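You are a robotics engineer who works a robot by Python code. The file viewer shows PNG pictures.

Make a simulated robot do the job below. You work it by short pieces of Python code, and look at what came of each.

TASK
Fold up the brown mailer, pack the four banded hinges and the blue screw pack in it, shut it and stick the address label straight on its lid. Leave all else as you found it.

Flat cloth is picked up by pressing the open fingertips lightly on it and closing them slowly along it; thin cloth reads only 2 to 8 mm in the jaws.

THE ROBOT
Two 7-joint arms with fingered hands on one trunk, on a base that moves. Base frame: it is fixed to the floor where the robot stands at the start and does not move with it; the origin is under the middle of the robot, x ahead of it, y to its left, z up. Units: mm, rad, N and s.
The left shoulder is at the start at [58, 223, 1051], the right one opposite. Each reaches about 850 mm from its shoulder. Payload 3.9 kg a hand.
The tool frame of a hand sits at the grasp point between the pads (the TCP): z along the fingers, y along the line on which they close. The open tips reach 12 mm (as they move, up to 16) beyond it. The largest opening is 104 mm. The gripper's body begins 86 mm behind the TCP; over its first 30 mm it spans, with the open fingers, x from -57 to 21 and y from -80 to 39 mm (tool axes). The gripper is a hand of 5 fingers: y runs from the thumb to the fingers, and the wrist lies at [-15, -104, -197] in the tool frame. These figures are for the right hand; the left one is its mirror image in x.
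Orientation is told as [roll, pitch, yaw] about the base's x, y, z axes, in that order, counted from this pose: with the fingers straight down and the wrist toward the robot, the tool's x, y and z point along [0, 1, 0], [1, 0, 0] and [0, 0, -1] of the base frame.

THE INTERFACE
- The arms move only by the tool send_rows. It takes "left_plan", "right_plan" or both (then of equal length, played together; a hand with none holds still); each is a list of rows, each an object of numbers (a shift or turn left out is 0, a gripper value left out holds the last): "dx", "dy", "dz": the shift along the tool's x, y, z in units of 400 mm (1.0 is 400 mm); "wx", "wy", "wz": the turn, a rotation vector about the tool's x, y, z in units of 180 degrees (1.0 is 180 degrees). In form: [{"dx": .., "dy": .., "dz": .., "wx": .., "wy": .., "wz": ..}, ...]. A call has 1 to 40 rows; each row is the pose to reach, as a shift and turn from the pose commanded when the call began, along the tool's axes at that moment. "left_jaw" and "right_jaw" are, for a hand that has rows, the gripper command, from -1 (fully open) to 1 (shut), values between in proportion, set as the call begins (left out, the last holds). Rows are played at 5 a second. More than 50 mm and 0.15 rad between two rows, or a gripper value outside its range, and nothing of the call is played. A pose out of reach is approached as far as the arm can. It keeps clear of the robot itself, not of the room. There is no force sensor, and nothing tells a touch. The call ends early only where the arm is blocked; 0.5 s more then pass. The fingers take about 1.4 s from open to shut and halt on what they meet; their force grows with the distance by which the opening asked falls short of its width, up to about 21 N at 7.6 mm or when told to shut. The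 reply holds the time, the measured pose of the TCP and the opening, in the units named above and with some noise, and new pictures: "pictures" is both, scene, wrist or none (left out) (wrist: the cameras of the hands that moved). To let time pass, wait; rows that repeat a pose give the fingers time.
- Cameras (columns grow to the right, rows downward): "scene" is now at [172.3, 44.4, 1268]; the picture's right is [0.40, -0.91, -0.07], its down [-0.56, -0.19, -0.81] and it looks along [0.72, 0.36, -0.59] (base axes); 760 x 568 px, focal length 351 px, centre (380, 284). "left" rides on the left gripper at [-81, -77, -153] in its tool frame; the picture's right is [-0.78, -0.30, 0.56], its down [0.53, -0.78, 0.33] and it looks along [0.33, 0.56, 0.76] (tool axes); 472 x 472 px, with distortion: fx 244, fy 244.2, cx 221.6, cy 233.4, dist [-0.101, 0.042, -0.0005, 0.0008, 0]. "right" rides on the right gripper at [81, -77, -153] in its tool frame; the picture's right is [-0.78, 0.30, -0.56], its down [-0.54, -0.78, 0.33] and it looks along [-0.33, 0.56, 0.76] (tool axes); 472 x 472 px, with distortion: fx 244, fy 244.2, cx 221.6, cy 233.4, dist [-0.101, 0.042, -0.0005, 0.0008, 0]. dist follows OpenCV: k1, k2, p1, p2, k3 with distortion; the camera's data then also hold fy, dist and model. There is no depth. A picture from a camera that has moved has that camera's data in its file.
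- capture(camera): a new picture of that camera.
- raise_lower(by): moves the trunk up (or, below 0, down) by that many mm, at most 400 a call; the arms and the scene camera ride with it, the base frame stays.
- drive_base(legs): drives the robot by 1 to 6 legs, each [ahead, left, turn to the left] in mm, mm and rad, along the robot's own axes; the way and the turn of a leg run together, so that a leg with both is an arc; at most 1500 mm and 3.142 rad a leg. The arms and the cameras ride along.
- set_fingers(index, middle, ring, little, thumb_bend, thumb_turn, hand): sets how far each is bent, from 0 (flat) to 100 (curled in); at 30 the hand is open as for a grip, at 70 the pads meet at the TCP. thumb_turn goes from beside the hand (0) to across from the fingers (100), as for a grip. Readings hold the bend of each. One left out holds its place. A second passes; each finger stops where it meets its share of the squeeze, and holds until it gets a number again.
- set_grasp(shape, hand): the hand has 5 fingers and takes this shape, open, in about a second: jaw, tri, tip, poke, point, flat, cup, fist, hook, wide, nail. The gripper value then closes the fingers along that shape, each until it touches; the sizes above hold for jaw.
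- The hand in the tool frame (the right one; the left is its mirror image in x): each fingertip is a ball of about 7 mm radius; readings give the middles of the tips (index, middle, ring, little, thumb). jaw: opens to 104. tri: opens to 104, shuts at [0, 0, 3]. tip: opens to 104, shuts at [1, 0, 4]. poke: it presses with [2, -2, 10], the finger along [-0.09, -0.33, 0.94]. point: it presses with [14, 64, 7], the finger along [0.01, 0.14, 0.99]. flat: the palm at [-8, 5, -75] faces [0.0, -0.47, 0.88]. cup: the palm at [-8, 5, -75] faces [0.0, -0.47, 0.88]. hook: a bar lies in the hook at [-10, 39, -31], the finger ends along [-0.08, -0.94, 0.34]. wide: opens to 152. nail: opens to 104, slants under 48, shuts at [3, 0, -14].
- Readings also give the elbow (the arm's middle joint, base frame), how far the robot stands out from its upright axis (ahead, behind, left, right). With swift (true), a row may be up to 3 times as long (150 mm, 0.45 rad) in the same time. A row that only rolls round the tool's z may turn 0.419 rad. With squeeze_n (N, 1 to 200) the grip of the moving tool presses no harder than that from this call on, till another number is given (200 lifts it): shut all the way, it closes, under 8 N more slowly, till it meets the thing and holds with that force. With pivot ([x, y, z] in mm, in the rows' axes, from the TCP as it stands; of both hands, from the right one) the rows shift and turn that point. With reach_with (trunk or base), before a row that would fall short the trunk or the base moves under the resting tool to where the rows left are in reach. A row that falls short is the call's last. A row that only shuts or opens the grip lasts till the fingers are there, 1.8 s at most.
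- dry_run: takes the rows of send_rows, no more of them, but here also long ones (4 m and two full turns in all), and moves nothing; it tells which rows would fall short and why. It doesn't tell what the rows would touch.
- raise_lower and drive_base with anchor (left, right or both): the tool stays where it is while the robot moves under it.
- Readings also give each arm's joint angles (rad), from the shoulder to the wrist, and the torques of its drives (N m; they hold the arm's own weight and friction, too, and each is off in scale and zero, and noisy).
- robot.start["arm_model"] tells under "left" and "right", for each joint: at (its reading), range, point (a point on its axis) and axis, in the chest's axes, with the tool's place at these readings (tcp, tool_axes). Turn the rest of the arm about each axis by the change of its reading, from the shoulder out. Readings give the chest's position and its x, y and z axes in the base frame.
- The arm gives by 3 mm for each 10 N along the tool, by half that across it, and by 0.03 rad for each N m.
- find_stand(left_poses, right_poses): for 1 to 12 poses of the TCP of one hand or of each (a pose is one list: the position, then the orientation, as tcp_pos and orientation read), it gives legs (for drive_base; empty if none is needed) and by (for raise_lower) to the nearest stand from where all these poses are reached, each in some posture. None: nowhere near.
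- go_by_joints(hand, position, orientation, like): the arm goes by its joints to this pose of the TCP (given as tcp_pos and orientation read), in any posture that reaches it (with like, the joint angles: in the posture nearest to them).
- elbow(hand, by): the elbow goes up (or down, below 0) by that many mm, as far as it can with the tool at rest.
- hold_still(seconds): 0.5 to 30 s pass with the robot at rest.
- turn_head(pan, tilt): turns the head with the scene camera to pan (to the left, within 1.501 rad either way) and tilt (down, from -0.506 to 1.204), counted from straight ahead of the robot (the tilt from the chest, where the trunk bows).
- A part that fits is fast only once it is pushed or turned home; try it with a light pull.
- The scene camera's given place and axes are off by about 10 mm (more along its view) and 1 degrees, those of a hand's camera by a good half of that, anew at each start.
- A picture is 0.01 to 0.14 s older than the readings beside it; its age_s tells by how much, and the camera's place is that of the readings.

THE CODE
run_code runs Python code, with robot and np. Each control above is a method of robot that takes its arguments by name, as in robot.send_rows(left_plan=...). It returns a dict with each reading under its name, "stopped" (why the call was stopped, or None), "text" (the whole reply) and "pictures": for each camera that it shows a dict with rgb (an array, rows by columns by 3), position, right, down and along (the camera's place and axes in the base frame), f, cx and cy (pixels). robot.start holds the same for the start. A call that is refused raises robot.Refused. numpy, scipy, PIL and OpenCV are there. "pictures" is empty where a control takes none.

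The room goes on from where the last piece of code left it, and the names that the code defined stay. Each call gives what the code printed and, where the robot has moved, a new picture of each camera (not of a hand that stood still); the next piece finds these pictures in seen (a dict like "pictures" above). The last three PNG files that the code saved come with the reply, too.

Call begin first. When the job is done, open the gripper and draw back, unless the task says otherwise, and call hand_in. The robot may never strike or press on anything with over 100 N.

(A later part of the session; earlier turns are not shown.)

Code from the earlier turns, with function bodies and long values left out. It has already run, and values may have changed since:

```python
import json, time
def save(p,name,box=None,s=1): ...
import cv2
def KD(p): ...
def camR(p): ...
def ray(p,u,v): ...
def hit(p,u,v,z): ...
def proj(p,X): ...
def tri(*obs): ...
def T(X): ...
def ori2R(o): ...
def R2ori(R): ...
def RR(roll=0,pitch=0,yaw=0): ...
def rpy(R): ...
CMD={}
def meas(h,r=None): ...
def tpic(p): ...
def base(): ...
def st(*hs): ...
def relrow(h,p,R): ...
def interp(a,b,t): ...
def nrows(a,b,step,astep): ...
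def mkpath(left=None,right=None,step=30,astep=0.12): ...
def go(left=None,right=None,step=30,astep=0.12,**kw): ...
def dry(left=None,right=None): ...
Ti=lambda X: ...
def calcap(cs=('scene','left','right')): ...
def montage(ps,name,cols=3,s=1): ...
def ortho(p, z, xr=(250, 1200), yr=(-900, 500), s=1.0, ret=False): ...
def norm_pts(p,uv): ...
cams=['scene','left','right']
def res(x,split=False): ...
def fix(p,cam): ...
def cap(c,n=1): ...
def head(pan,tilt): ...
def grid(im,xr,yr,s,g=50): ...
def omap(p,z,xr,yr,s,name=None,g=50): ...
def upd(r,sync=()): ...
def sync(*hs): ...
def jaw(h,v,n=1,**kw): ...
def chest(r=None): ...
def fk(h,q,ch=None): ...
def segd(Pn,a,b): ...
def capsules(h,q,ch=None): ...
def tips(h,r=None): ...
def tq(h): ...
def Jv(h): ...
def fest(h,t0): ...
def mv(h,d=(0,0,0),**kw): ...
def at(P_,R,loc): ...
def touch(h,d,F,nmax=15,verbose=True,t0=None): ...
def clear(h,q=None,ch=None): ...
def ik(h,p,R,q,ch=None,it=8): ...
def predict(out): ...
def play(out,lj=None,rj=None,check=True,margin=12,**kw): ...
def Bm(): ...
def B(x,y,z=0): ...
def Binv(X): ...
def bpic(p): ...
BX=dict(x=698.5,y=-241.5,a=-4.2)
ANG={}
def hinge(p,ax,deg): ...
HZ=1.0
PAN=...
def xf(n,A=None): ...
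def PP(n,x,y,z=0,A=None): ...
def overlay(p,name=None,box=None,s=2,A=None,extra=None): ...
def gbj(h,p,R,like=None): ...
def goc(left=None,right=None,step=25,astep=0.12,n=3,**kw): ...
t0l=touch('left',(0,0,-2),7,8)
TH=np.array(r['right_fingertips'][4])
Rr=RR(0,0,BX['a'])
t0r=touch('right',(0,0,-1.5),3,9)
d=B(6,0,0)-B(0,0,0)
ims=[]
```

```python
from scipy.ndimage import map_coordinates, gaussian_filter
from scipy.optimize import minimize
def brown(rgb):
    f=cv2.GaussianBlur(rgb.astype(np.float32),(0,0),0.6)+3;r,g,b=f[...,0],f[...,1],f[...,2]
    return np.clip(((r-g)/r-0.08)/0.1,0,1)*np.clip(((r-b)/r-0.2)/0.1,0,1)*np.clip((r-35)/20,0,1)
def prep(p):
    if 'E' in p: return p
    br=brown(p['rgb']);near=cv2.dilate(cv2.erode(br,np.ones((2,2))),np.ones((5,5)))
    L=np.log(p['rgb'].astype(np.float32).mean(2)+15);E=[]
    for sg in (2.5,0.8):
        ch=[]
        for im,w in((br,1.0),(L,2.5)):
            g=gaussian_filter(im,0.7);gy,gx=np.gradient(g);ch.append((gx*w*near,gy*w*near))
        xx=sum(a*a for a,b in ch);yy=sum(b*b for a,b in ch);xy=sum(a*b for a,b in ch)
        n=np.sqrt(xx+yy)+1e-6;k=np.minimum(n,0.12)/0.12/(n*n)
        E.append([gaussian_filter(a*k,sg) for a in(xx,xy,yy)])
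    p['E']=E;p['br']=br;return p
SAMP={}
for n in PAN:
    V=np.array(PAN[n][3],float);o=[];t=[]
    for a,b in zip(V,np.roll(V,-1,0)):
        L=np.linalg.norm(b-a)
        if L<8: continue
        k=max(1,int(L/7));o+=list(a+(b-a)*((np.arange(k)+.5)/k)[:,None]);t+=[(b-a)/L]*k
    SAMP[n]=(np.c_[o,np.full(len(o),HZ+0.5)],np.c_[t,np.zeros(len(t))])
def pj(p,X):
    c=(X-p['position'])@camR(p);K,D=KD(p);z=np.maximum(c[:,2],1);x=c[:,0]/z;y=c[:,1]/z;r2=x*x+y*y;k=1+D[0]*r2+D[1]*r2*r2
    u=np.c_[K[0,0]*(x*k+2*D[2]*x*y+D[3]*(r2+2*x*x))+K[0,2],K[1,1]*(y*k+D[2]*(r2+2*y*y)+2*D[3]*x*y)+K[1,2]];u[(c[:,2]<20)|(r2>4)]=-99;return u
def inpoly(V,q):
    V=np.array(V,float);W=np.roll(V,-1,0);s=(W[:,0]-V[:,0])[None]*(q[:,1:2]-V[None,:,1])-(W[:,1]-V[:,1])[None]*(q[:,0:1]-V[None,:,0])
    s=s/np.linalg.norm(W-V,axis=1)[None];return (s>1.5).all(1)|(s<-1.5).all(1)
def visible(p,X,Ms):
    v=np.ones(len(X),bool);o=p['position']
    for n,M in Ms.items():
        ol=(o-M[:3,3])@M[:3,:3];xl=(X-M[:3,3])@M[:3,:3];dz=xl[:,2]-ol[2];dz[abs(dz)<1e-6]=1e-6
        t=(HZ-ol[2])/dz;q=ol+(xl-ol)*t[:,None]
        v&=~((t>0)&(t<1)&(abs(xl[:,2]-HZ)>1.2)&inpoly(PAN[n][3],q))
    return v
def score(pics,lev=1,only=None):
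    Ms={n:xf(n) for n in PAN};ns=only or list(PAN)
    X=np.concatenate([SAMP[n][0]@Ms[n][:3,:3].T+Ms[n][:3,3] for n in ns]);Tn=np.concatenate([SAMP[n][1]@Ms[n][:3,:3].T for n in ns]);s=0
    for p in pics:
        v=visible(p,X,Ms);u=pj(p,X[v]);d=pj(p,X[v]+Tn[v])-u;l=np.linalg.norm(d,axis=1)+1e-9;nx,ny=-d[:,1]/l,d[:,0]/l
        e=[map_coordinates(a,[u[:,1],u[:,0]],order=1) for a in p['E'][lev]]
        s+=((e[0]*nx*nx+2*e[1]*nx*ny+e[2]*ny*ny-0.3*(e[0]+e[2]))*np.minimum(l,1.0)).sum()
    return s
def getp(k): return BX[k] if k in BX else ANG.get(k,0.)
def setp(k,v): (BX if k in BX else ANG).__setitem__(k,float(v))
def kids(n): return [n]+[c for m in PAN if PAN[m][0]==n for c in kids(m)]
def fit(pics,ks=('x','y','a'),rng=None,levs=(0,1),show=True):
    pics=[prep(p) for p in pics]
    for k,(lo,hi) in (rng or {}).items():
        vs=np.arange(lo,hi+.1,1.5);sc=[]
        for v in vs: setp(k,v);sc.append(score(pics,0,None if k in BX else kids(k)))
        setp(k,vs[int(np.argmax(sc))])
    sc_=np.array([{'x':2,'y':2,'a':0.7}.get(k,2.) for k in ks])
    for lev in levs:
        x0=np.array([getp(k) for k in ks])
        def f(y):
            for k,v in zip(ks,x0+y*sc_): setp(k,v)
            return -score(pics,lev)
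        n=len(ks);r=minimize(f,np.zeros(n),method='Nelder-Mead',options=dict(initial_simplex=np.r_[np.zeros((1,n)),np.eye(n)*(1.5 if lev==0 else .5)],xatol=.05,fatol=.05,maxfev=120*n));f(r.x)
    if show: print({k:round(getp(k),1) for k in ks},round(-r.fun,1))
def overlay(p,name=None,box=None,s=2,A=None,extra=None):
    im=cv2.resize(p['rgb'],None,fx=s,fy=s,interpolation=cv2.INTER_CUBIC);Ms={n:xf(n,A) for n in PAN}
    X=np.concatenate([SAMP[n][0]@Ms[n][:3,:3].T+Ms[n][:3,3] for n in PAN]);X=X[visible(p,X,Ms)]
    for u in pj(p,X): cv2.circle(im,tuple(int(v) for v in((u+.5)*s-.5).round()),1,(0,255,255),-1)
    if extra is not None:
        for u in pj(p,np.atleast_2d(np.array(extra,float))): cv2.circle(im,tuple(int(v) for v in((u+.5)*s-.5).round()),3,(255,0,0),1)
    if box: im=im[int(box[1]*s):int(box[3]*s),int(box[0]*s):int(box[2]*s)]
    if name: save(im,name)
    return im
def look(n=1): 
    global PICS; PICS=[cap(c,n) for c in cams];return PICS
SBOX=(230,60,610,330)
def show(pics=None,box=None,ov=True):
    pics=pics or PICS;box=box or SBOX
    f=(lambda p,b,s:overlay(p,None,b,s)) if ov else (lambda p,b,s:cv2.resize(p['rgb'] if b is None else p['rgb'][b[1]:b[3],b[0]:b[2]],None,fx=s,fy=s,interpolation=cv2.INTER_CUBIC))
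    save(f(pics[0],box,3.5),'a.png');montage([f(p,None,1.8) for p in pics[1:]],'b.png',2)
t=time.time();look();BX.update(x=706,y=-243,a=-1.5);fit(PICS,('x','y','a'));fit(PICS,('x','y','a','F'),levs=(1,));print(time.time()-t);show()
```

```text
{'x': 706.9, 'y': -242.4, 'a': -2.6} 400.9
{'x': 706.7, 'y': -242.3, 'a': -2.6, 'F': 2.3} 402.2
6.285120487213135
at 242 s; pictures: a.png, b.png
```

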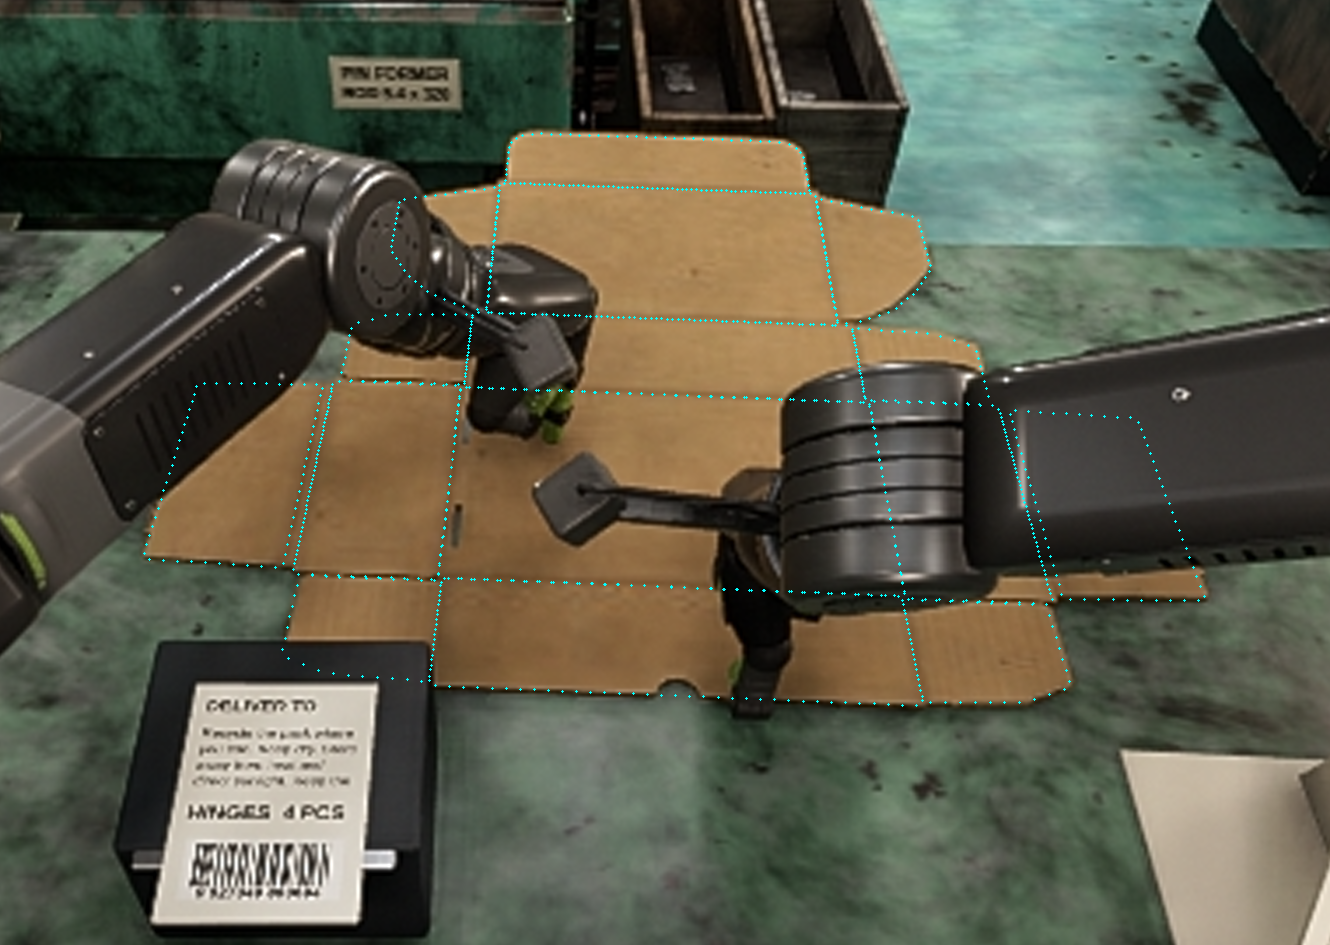

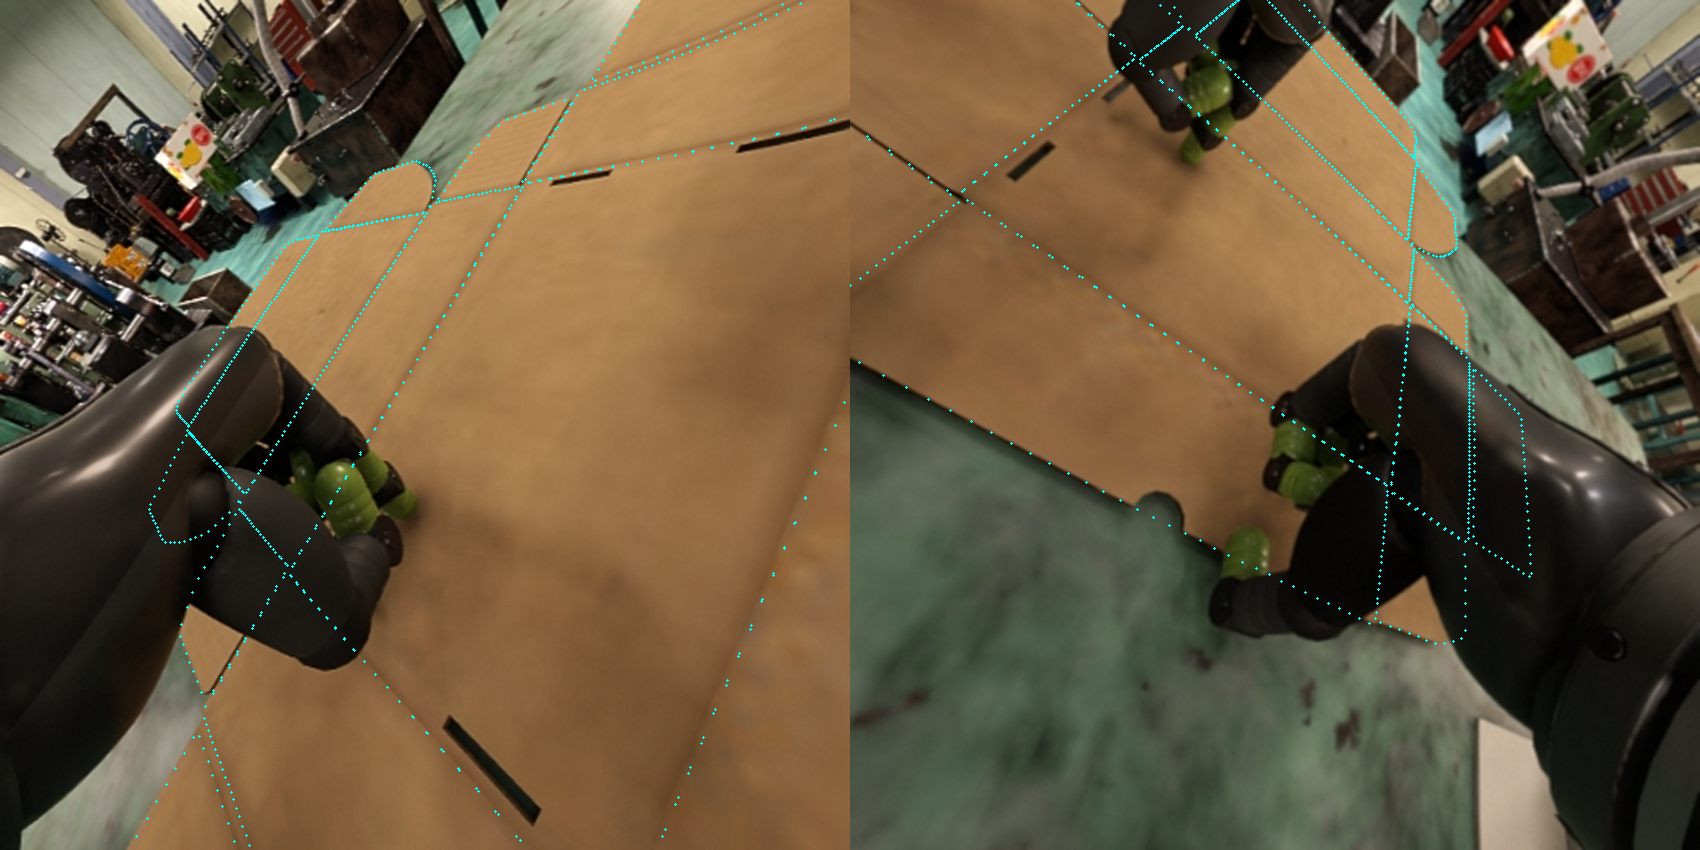

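```python
def RB(roll=0,pitch=0,yaw=0): return RR(roll,pitch,yaw+BX['a'])
yb=30
goc(right=[at(B(-178,-10,30),RB(),TH),at(B(-178,yb,25),RB(),TH)]);go(right=at(B(-178,yb,13),RB(),TH),step=6)
t0r=touch('right',(0,0,-1.5),2.2,9);z0=Binv(CMD['right'][0]+CMD['right'][1]@TH)[2];print('z0',z0)
go(right=at(B(-162,yb,z0),RB(),TH),step=4);print(Binv(tips('right')[4]),fest('right',t0r));ims=[cap('right')]
for z,pt,x in[(12,-4,-161),(17,-10,-159),(23,-17,-157),(30,-22,-154)]:
    go(right=at(B(x,yb,z),RB(0,pt,0),TH),step=3,astep=0.06);print(Binv(tips('right')[4]),fest('right',t0r),clear('right'));ims.append(cap('right'))
look();fit(PICS,('x','y','a','F'),{'F':(0,30)});show()
montage([p['rgb'][200:400,120:320] for p in ims],'c.png',3,3)
```

```text
[ 555.52  -207.836  794.244] [844.  842.1 850.7 856.6 810.9] [-1.4 -0.5  1.7]
  [ 555.52  -207.836  792.744] [842.5 840.6 849.2 855.1 809.4] [-0.1  0.1 -0.5]
  [ 555.52  -207.836  791.244] [842.2 840.3 848.8 854.7 808.7] [-0.5  0.4  1.1]
  [ 555.52  -207.836  789.744] [841.8 839.9 848.4 854.3 808.3] [-3.3 -0.5  6. ]
z0 7.0
  low clearance right [24 37 39]
[-164.081   28.93     9.163] [-5.788 -1.223  7.352]
[-163.861   29.126    9.997] [-4.083  0.134  0.557] [25 36 42]
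[-161.863   27.5     14.031] [-2.671  0.038 -2.21 ] [28 33 48]
[-161.171   27.999   19.474] [-4.1    0.939 -2.39 ] [29 28 55]
[-158.346   27.308   26.317] [-5.008  0.648 -2.661] [30 27 62]
{'x': 715.2, 'y': -242.0, 'a': -2.0, 'F': 12.9} 371.1
at 253 s; pictures: scene, right, a.png, b.png, c.png
```

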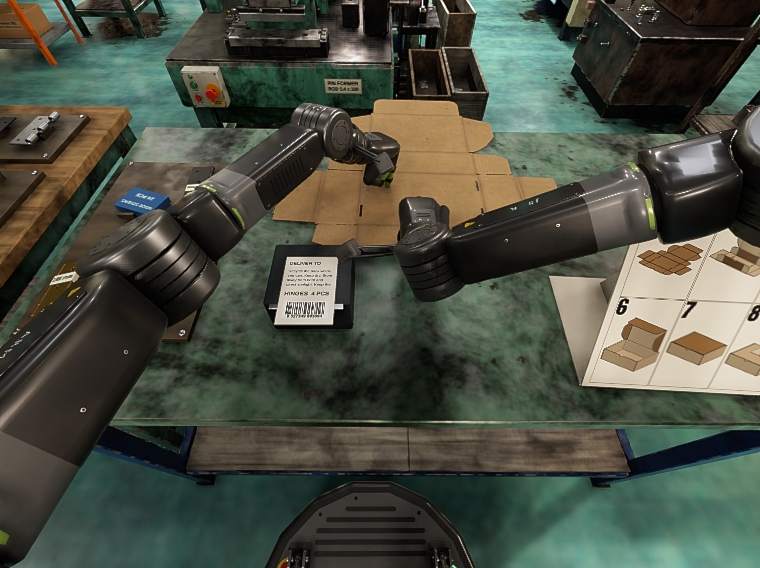

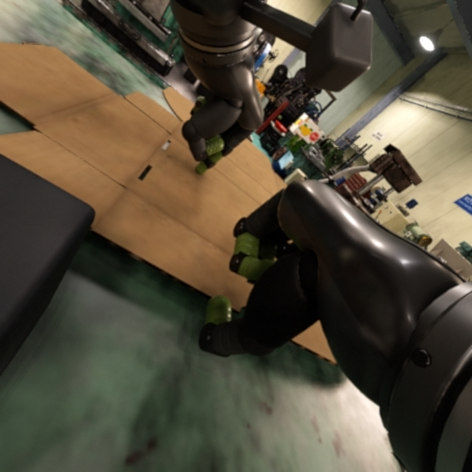

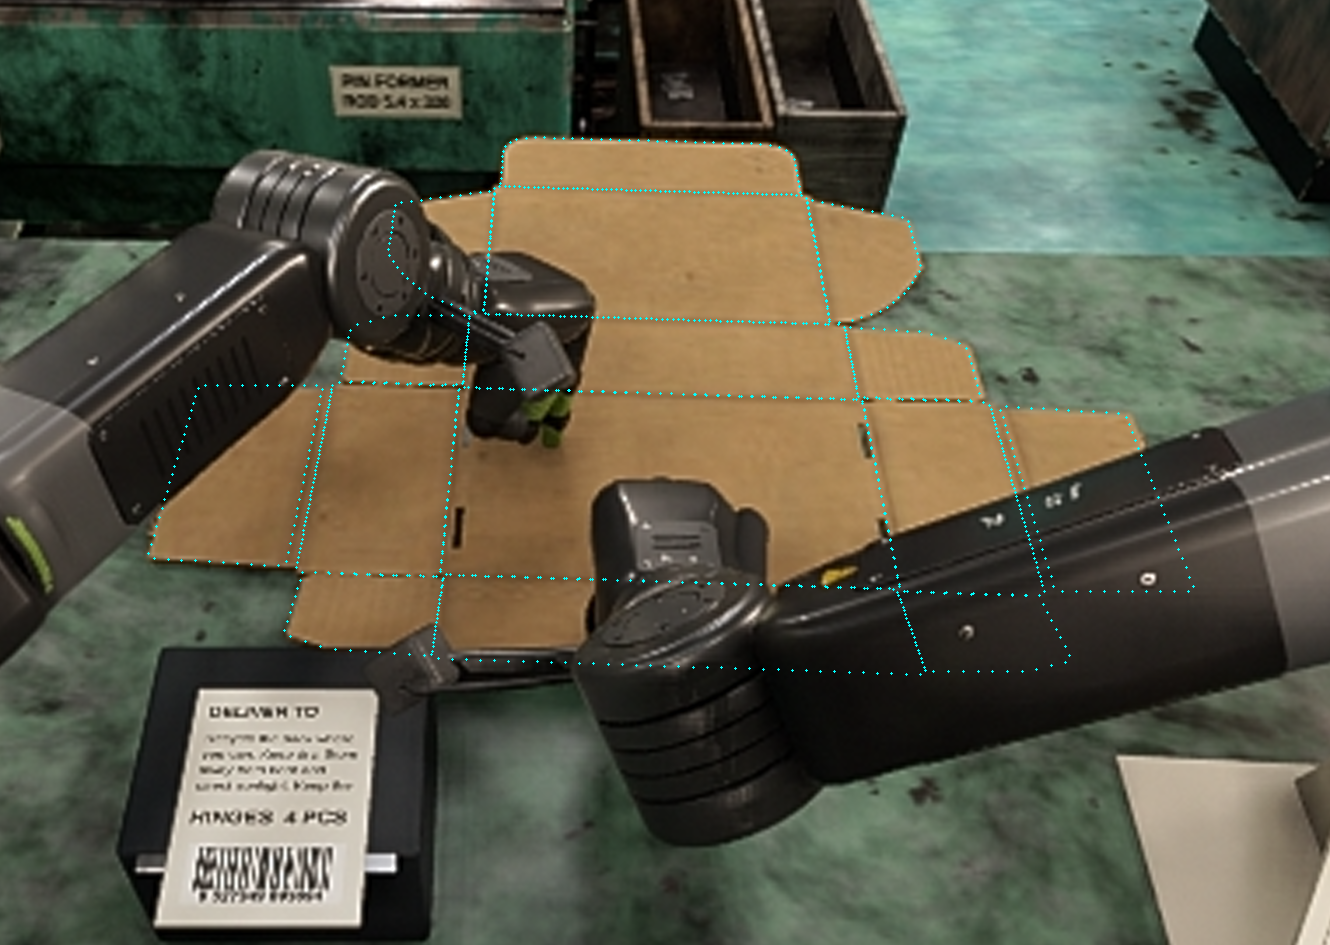

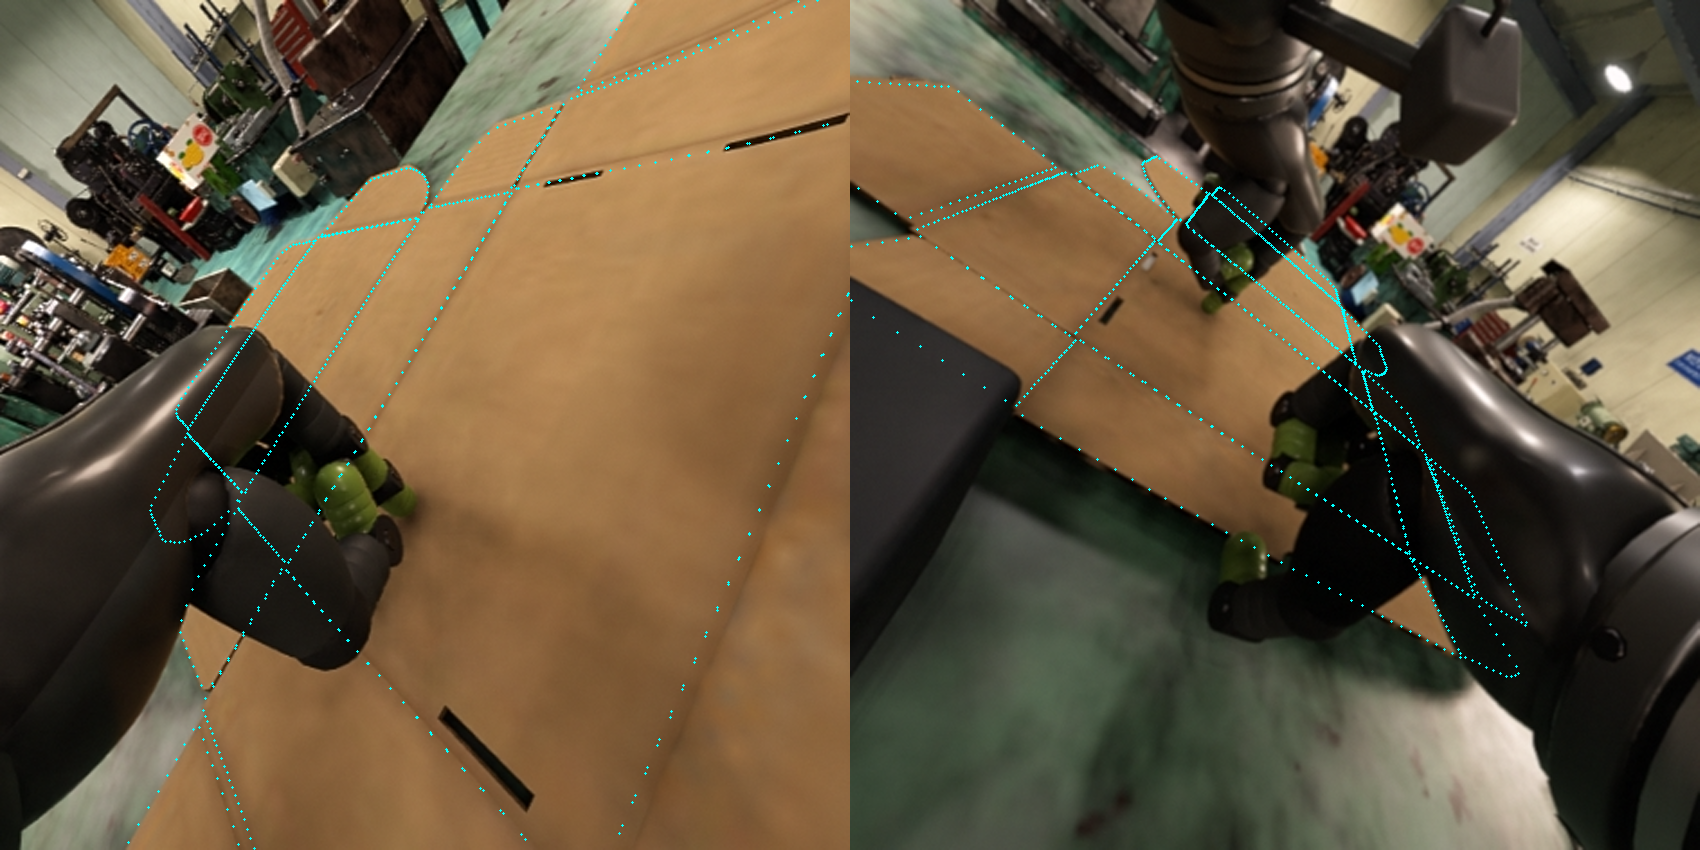

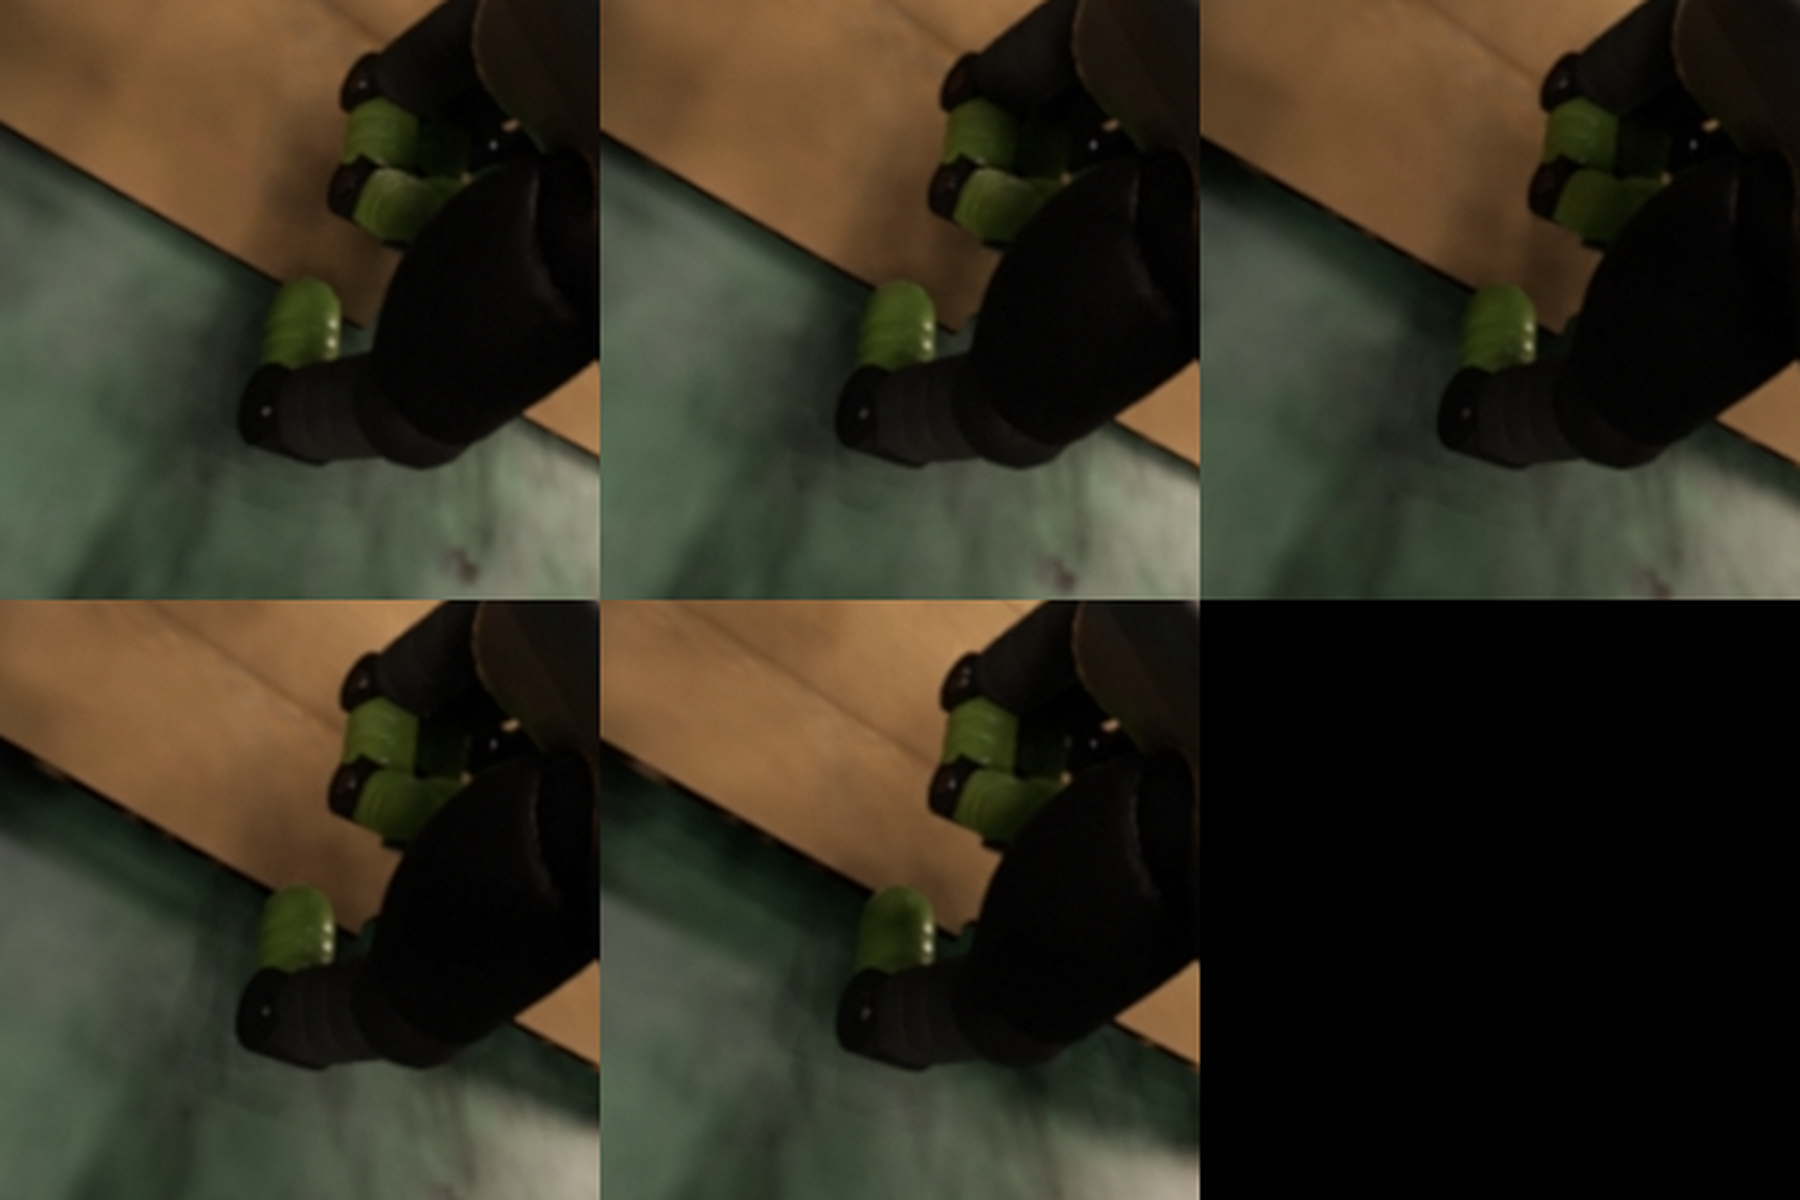

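```python
def arcF(r,ph,yb): return B(-81.5-r*np.cos(np.radians(ph)),yb,1+r*np.sin(np.radians(ph)))
ims=[]
for ph,r in[(28,86.5),(38,86),(48,85),(58,84),(68,82)]:
    go(right=at(arcF(r,ph,yb),RB(0,-22,0),TH),step=5);t_=Binv(tips('right')[4]);print(t_,np.hypot(t_[0]+81.5,t_[2]-1).round(1),fest('right',t0r),clear('right'));ims.append(cap('right'))
look();fit(PICS,('x','y','a','F'),{'F':(0,90)});show()
montage([p['rgb'][200:400,120:320] for p in ims],'c.png',3,3)
```

```text
[-161.724   29.155   37.674] 88.2 [-4.563  1.236 -4.054] [34 38 73]
[-153.011   29.148   49.548] 86.4 [-6.614  0.134 -1.928] [36 51 86]
[-141.836   30.029   60.556] 84.8 [-3.139  0.437 -2.628] [37 61 96]
[-129.743   28.022   70.048] 84.2 [-7.13  -0.331  1.383] [ 36  71 106]
[-114.125   29.013   77.172] 82.9 [-6.044 -1.325  1.332] [ 36  77 112]
{'x': 719.6, 'y': -240.9, 'a': -1.4, 'F': 68.3} 282.4
at 259 s; pictures: scene, right, a.png, b.png, c.png
```

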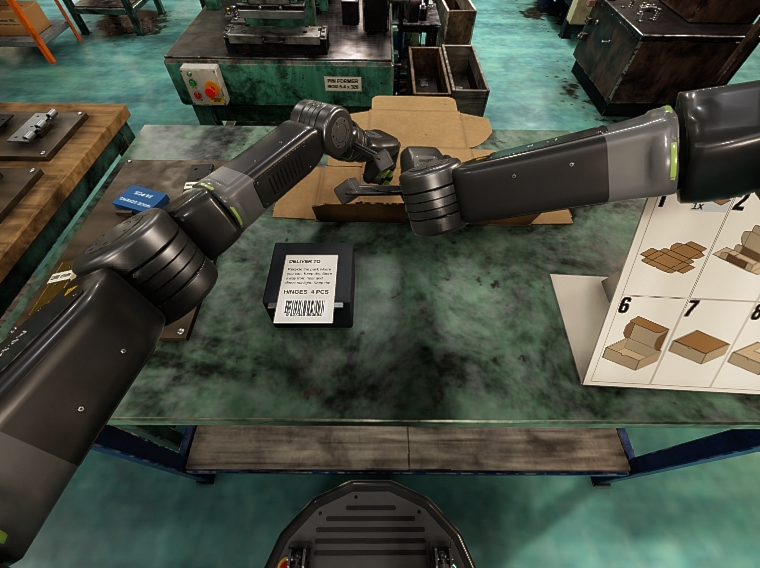

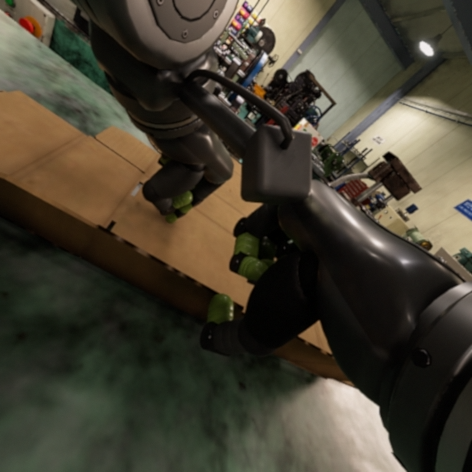

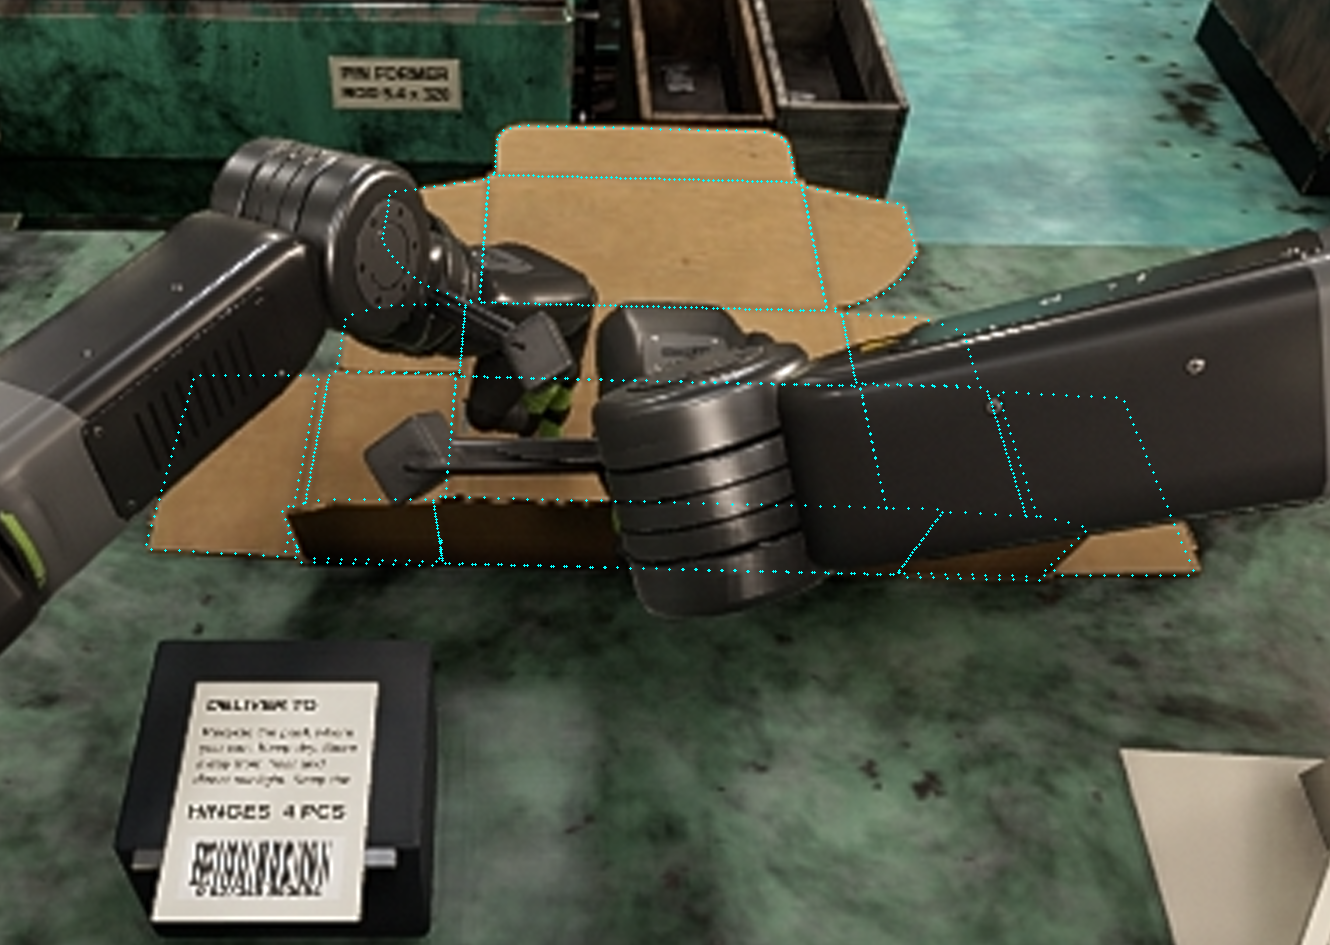

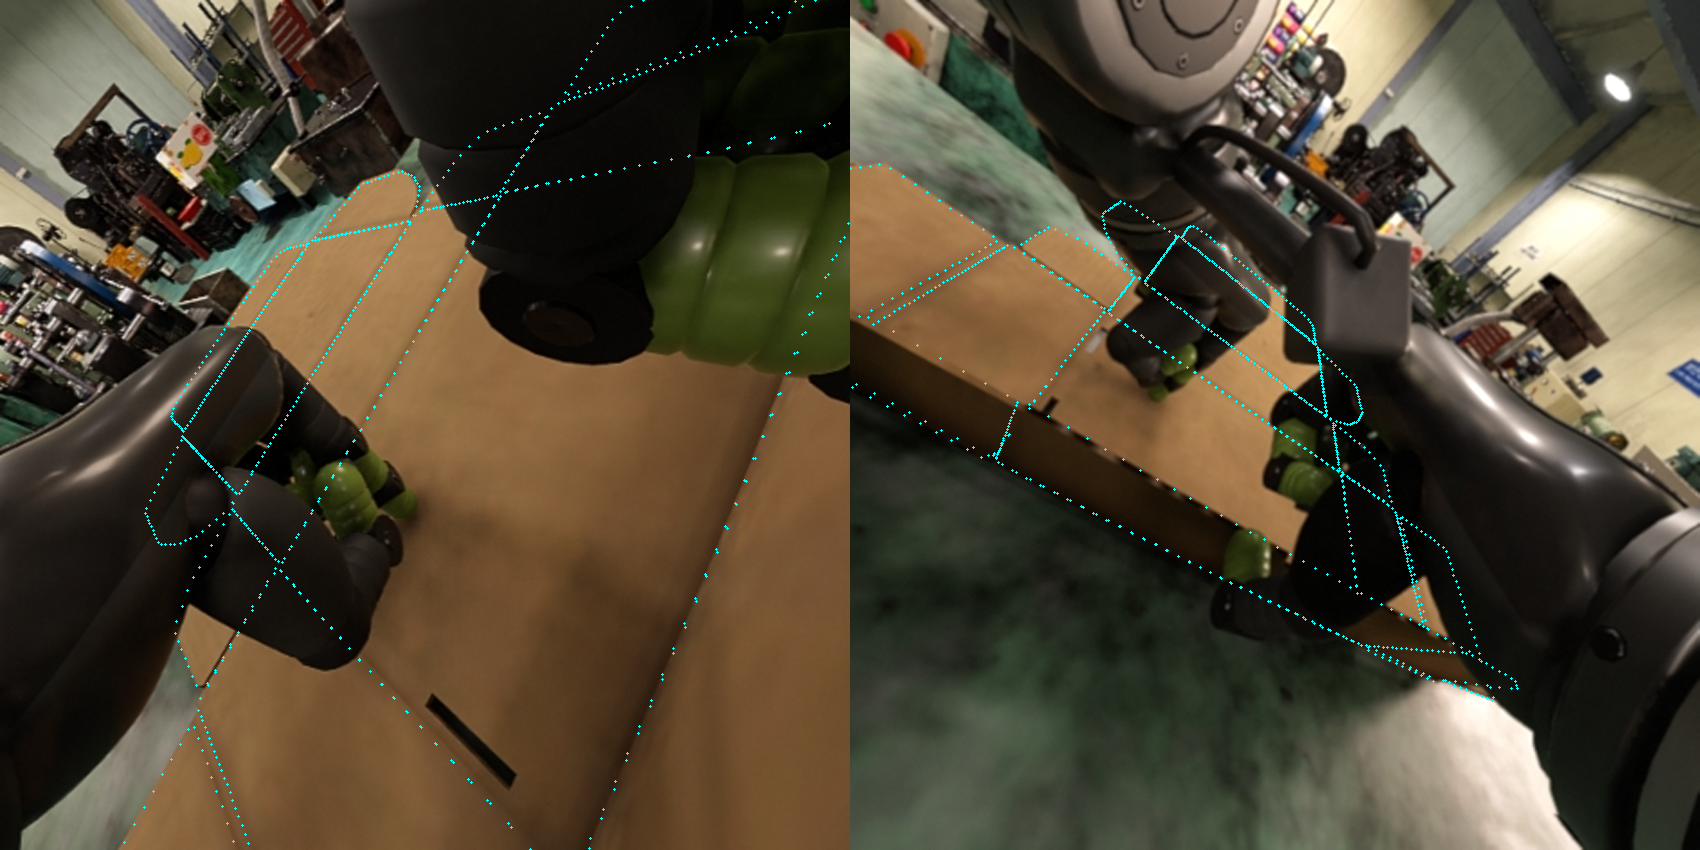

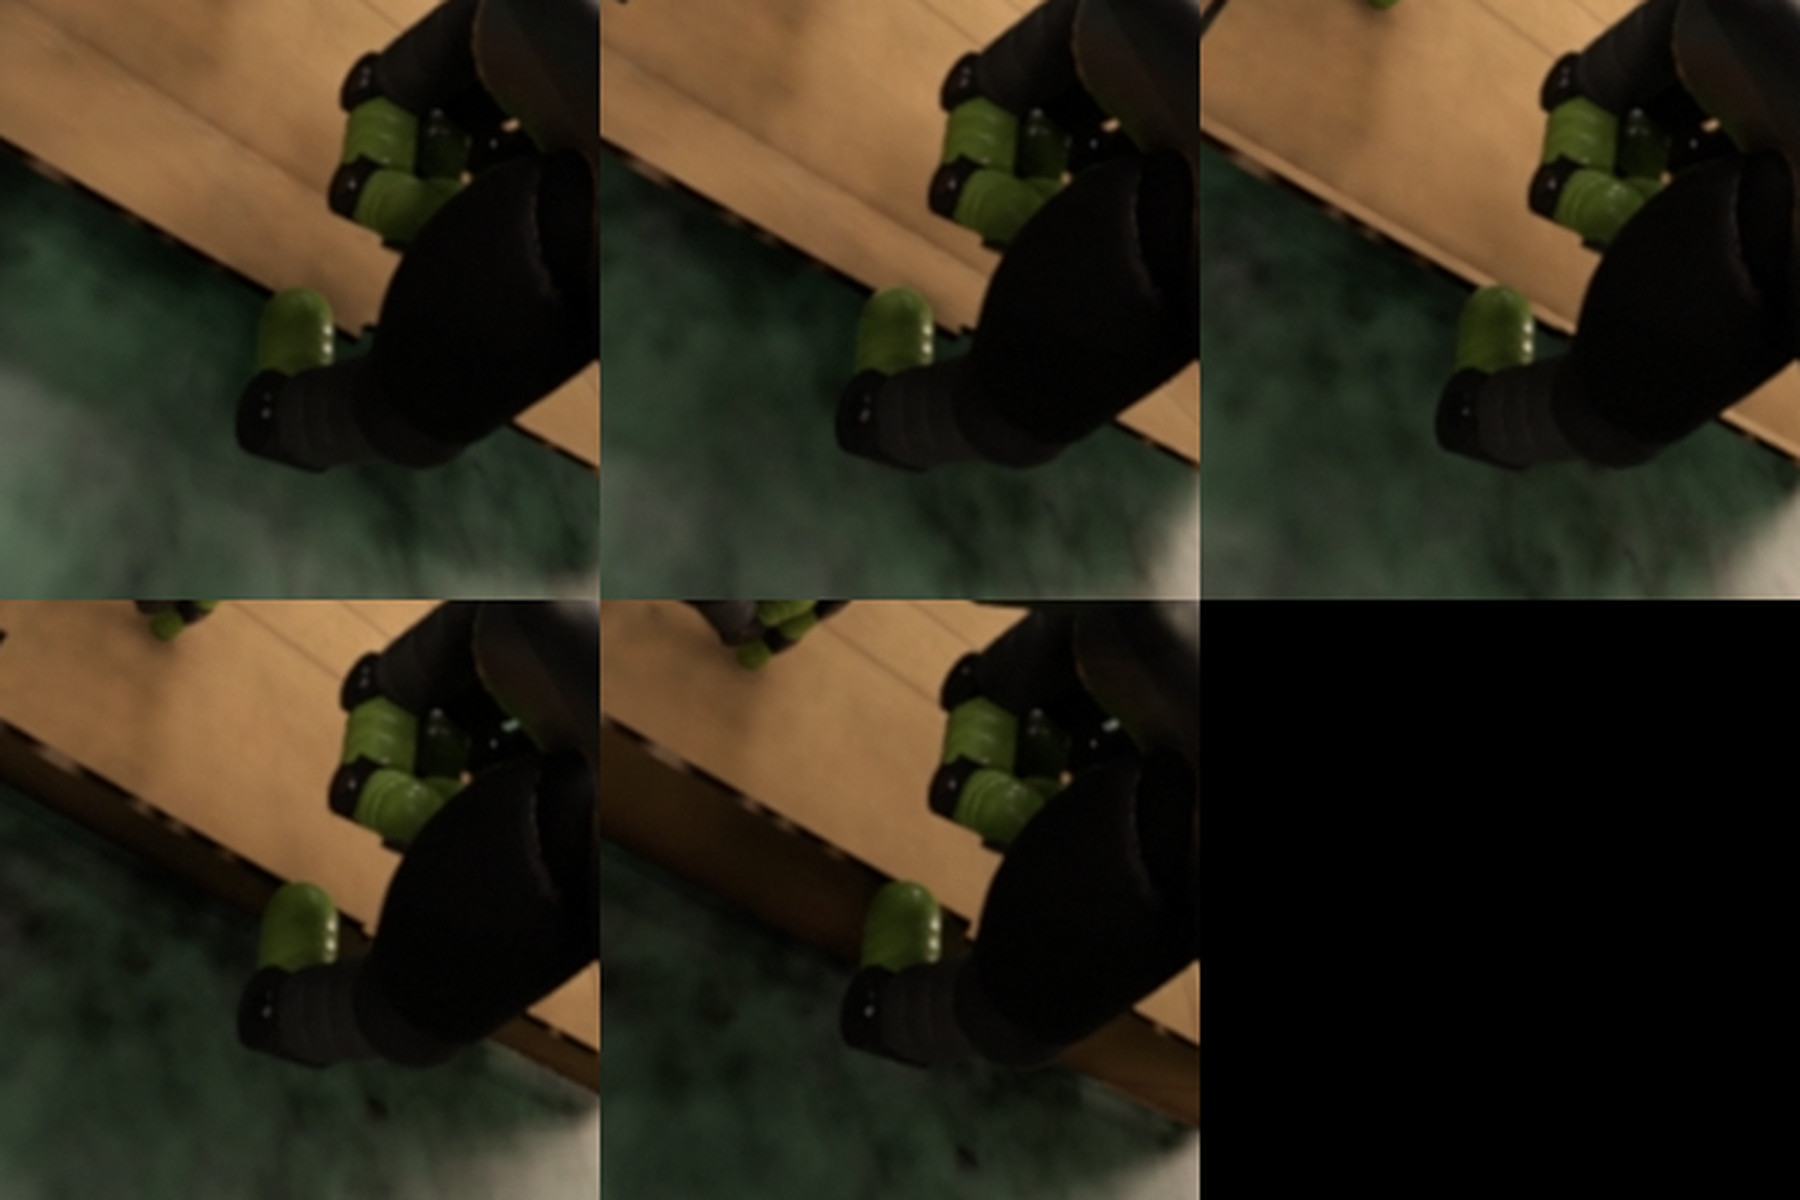

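```python
for ph,r in[(55,86),(42,88),(30,92)]:
    go(right=at(arcF(r,ph,yb),RB(0,-22,0),TH),step=6);look();fit(PICS,('F',),{'F':(0,90)},levs=(1,));print(fest('right',t0r))
upd(robot.hold_still(seconds=3));look();fit(PICS,('x','y','a','F'),{'F':(0,90)});show()
```

```text
{'F': 58.3} 290.5
[-3.265  0.556 -0.499]
{'F': 44.8} 394.0
[-0.675  0.877 -1.21 ]
{'F': 39.7} 389.8
[ 0.032  0.905 -0.856]
{'x': 718.7, 'y': -241.7, 'a': -1.4, 'F': 40.5} 402.1
at 266 s; pictures: scene, right, a.png, b.png
```

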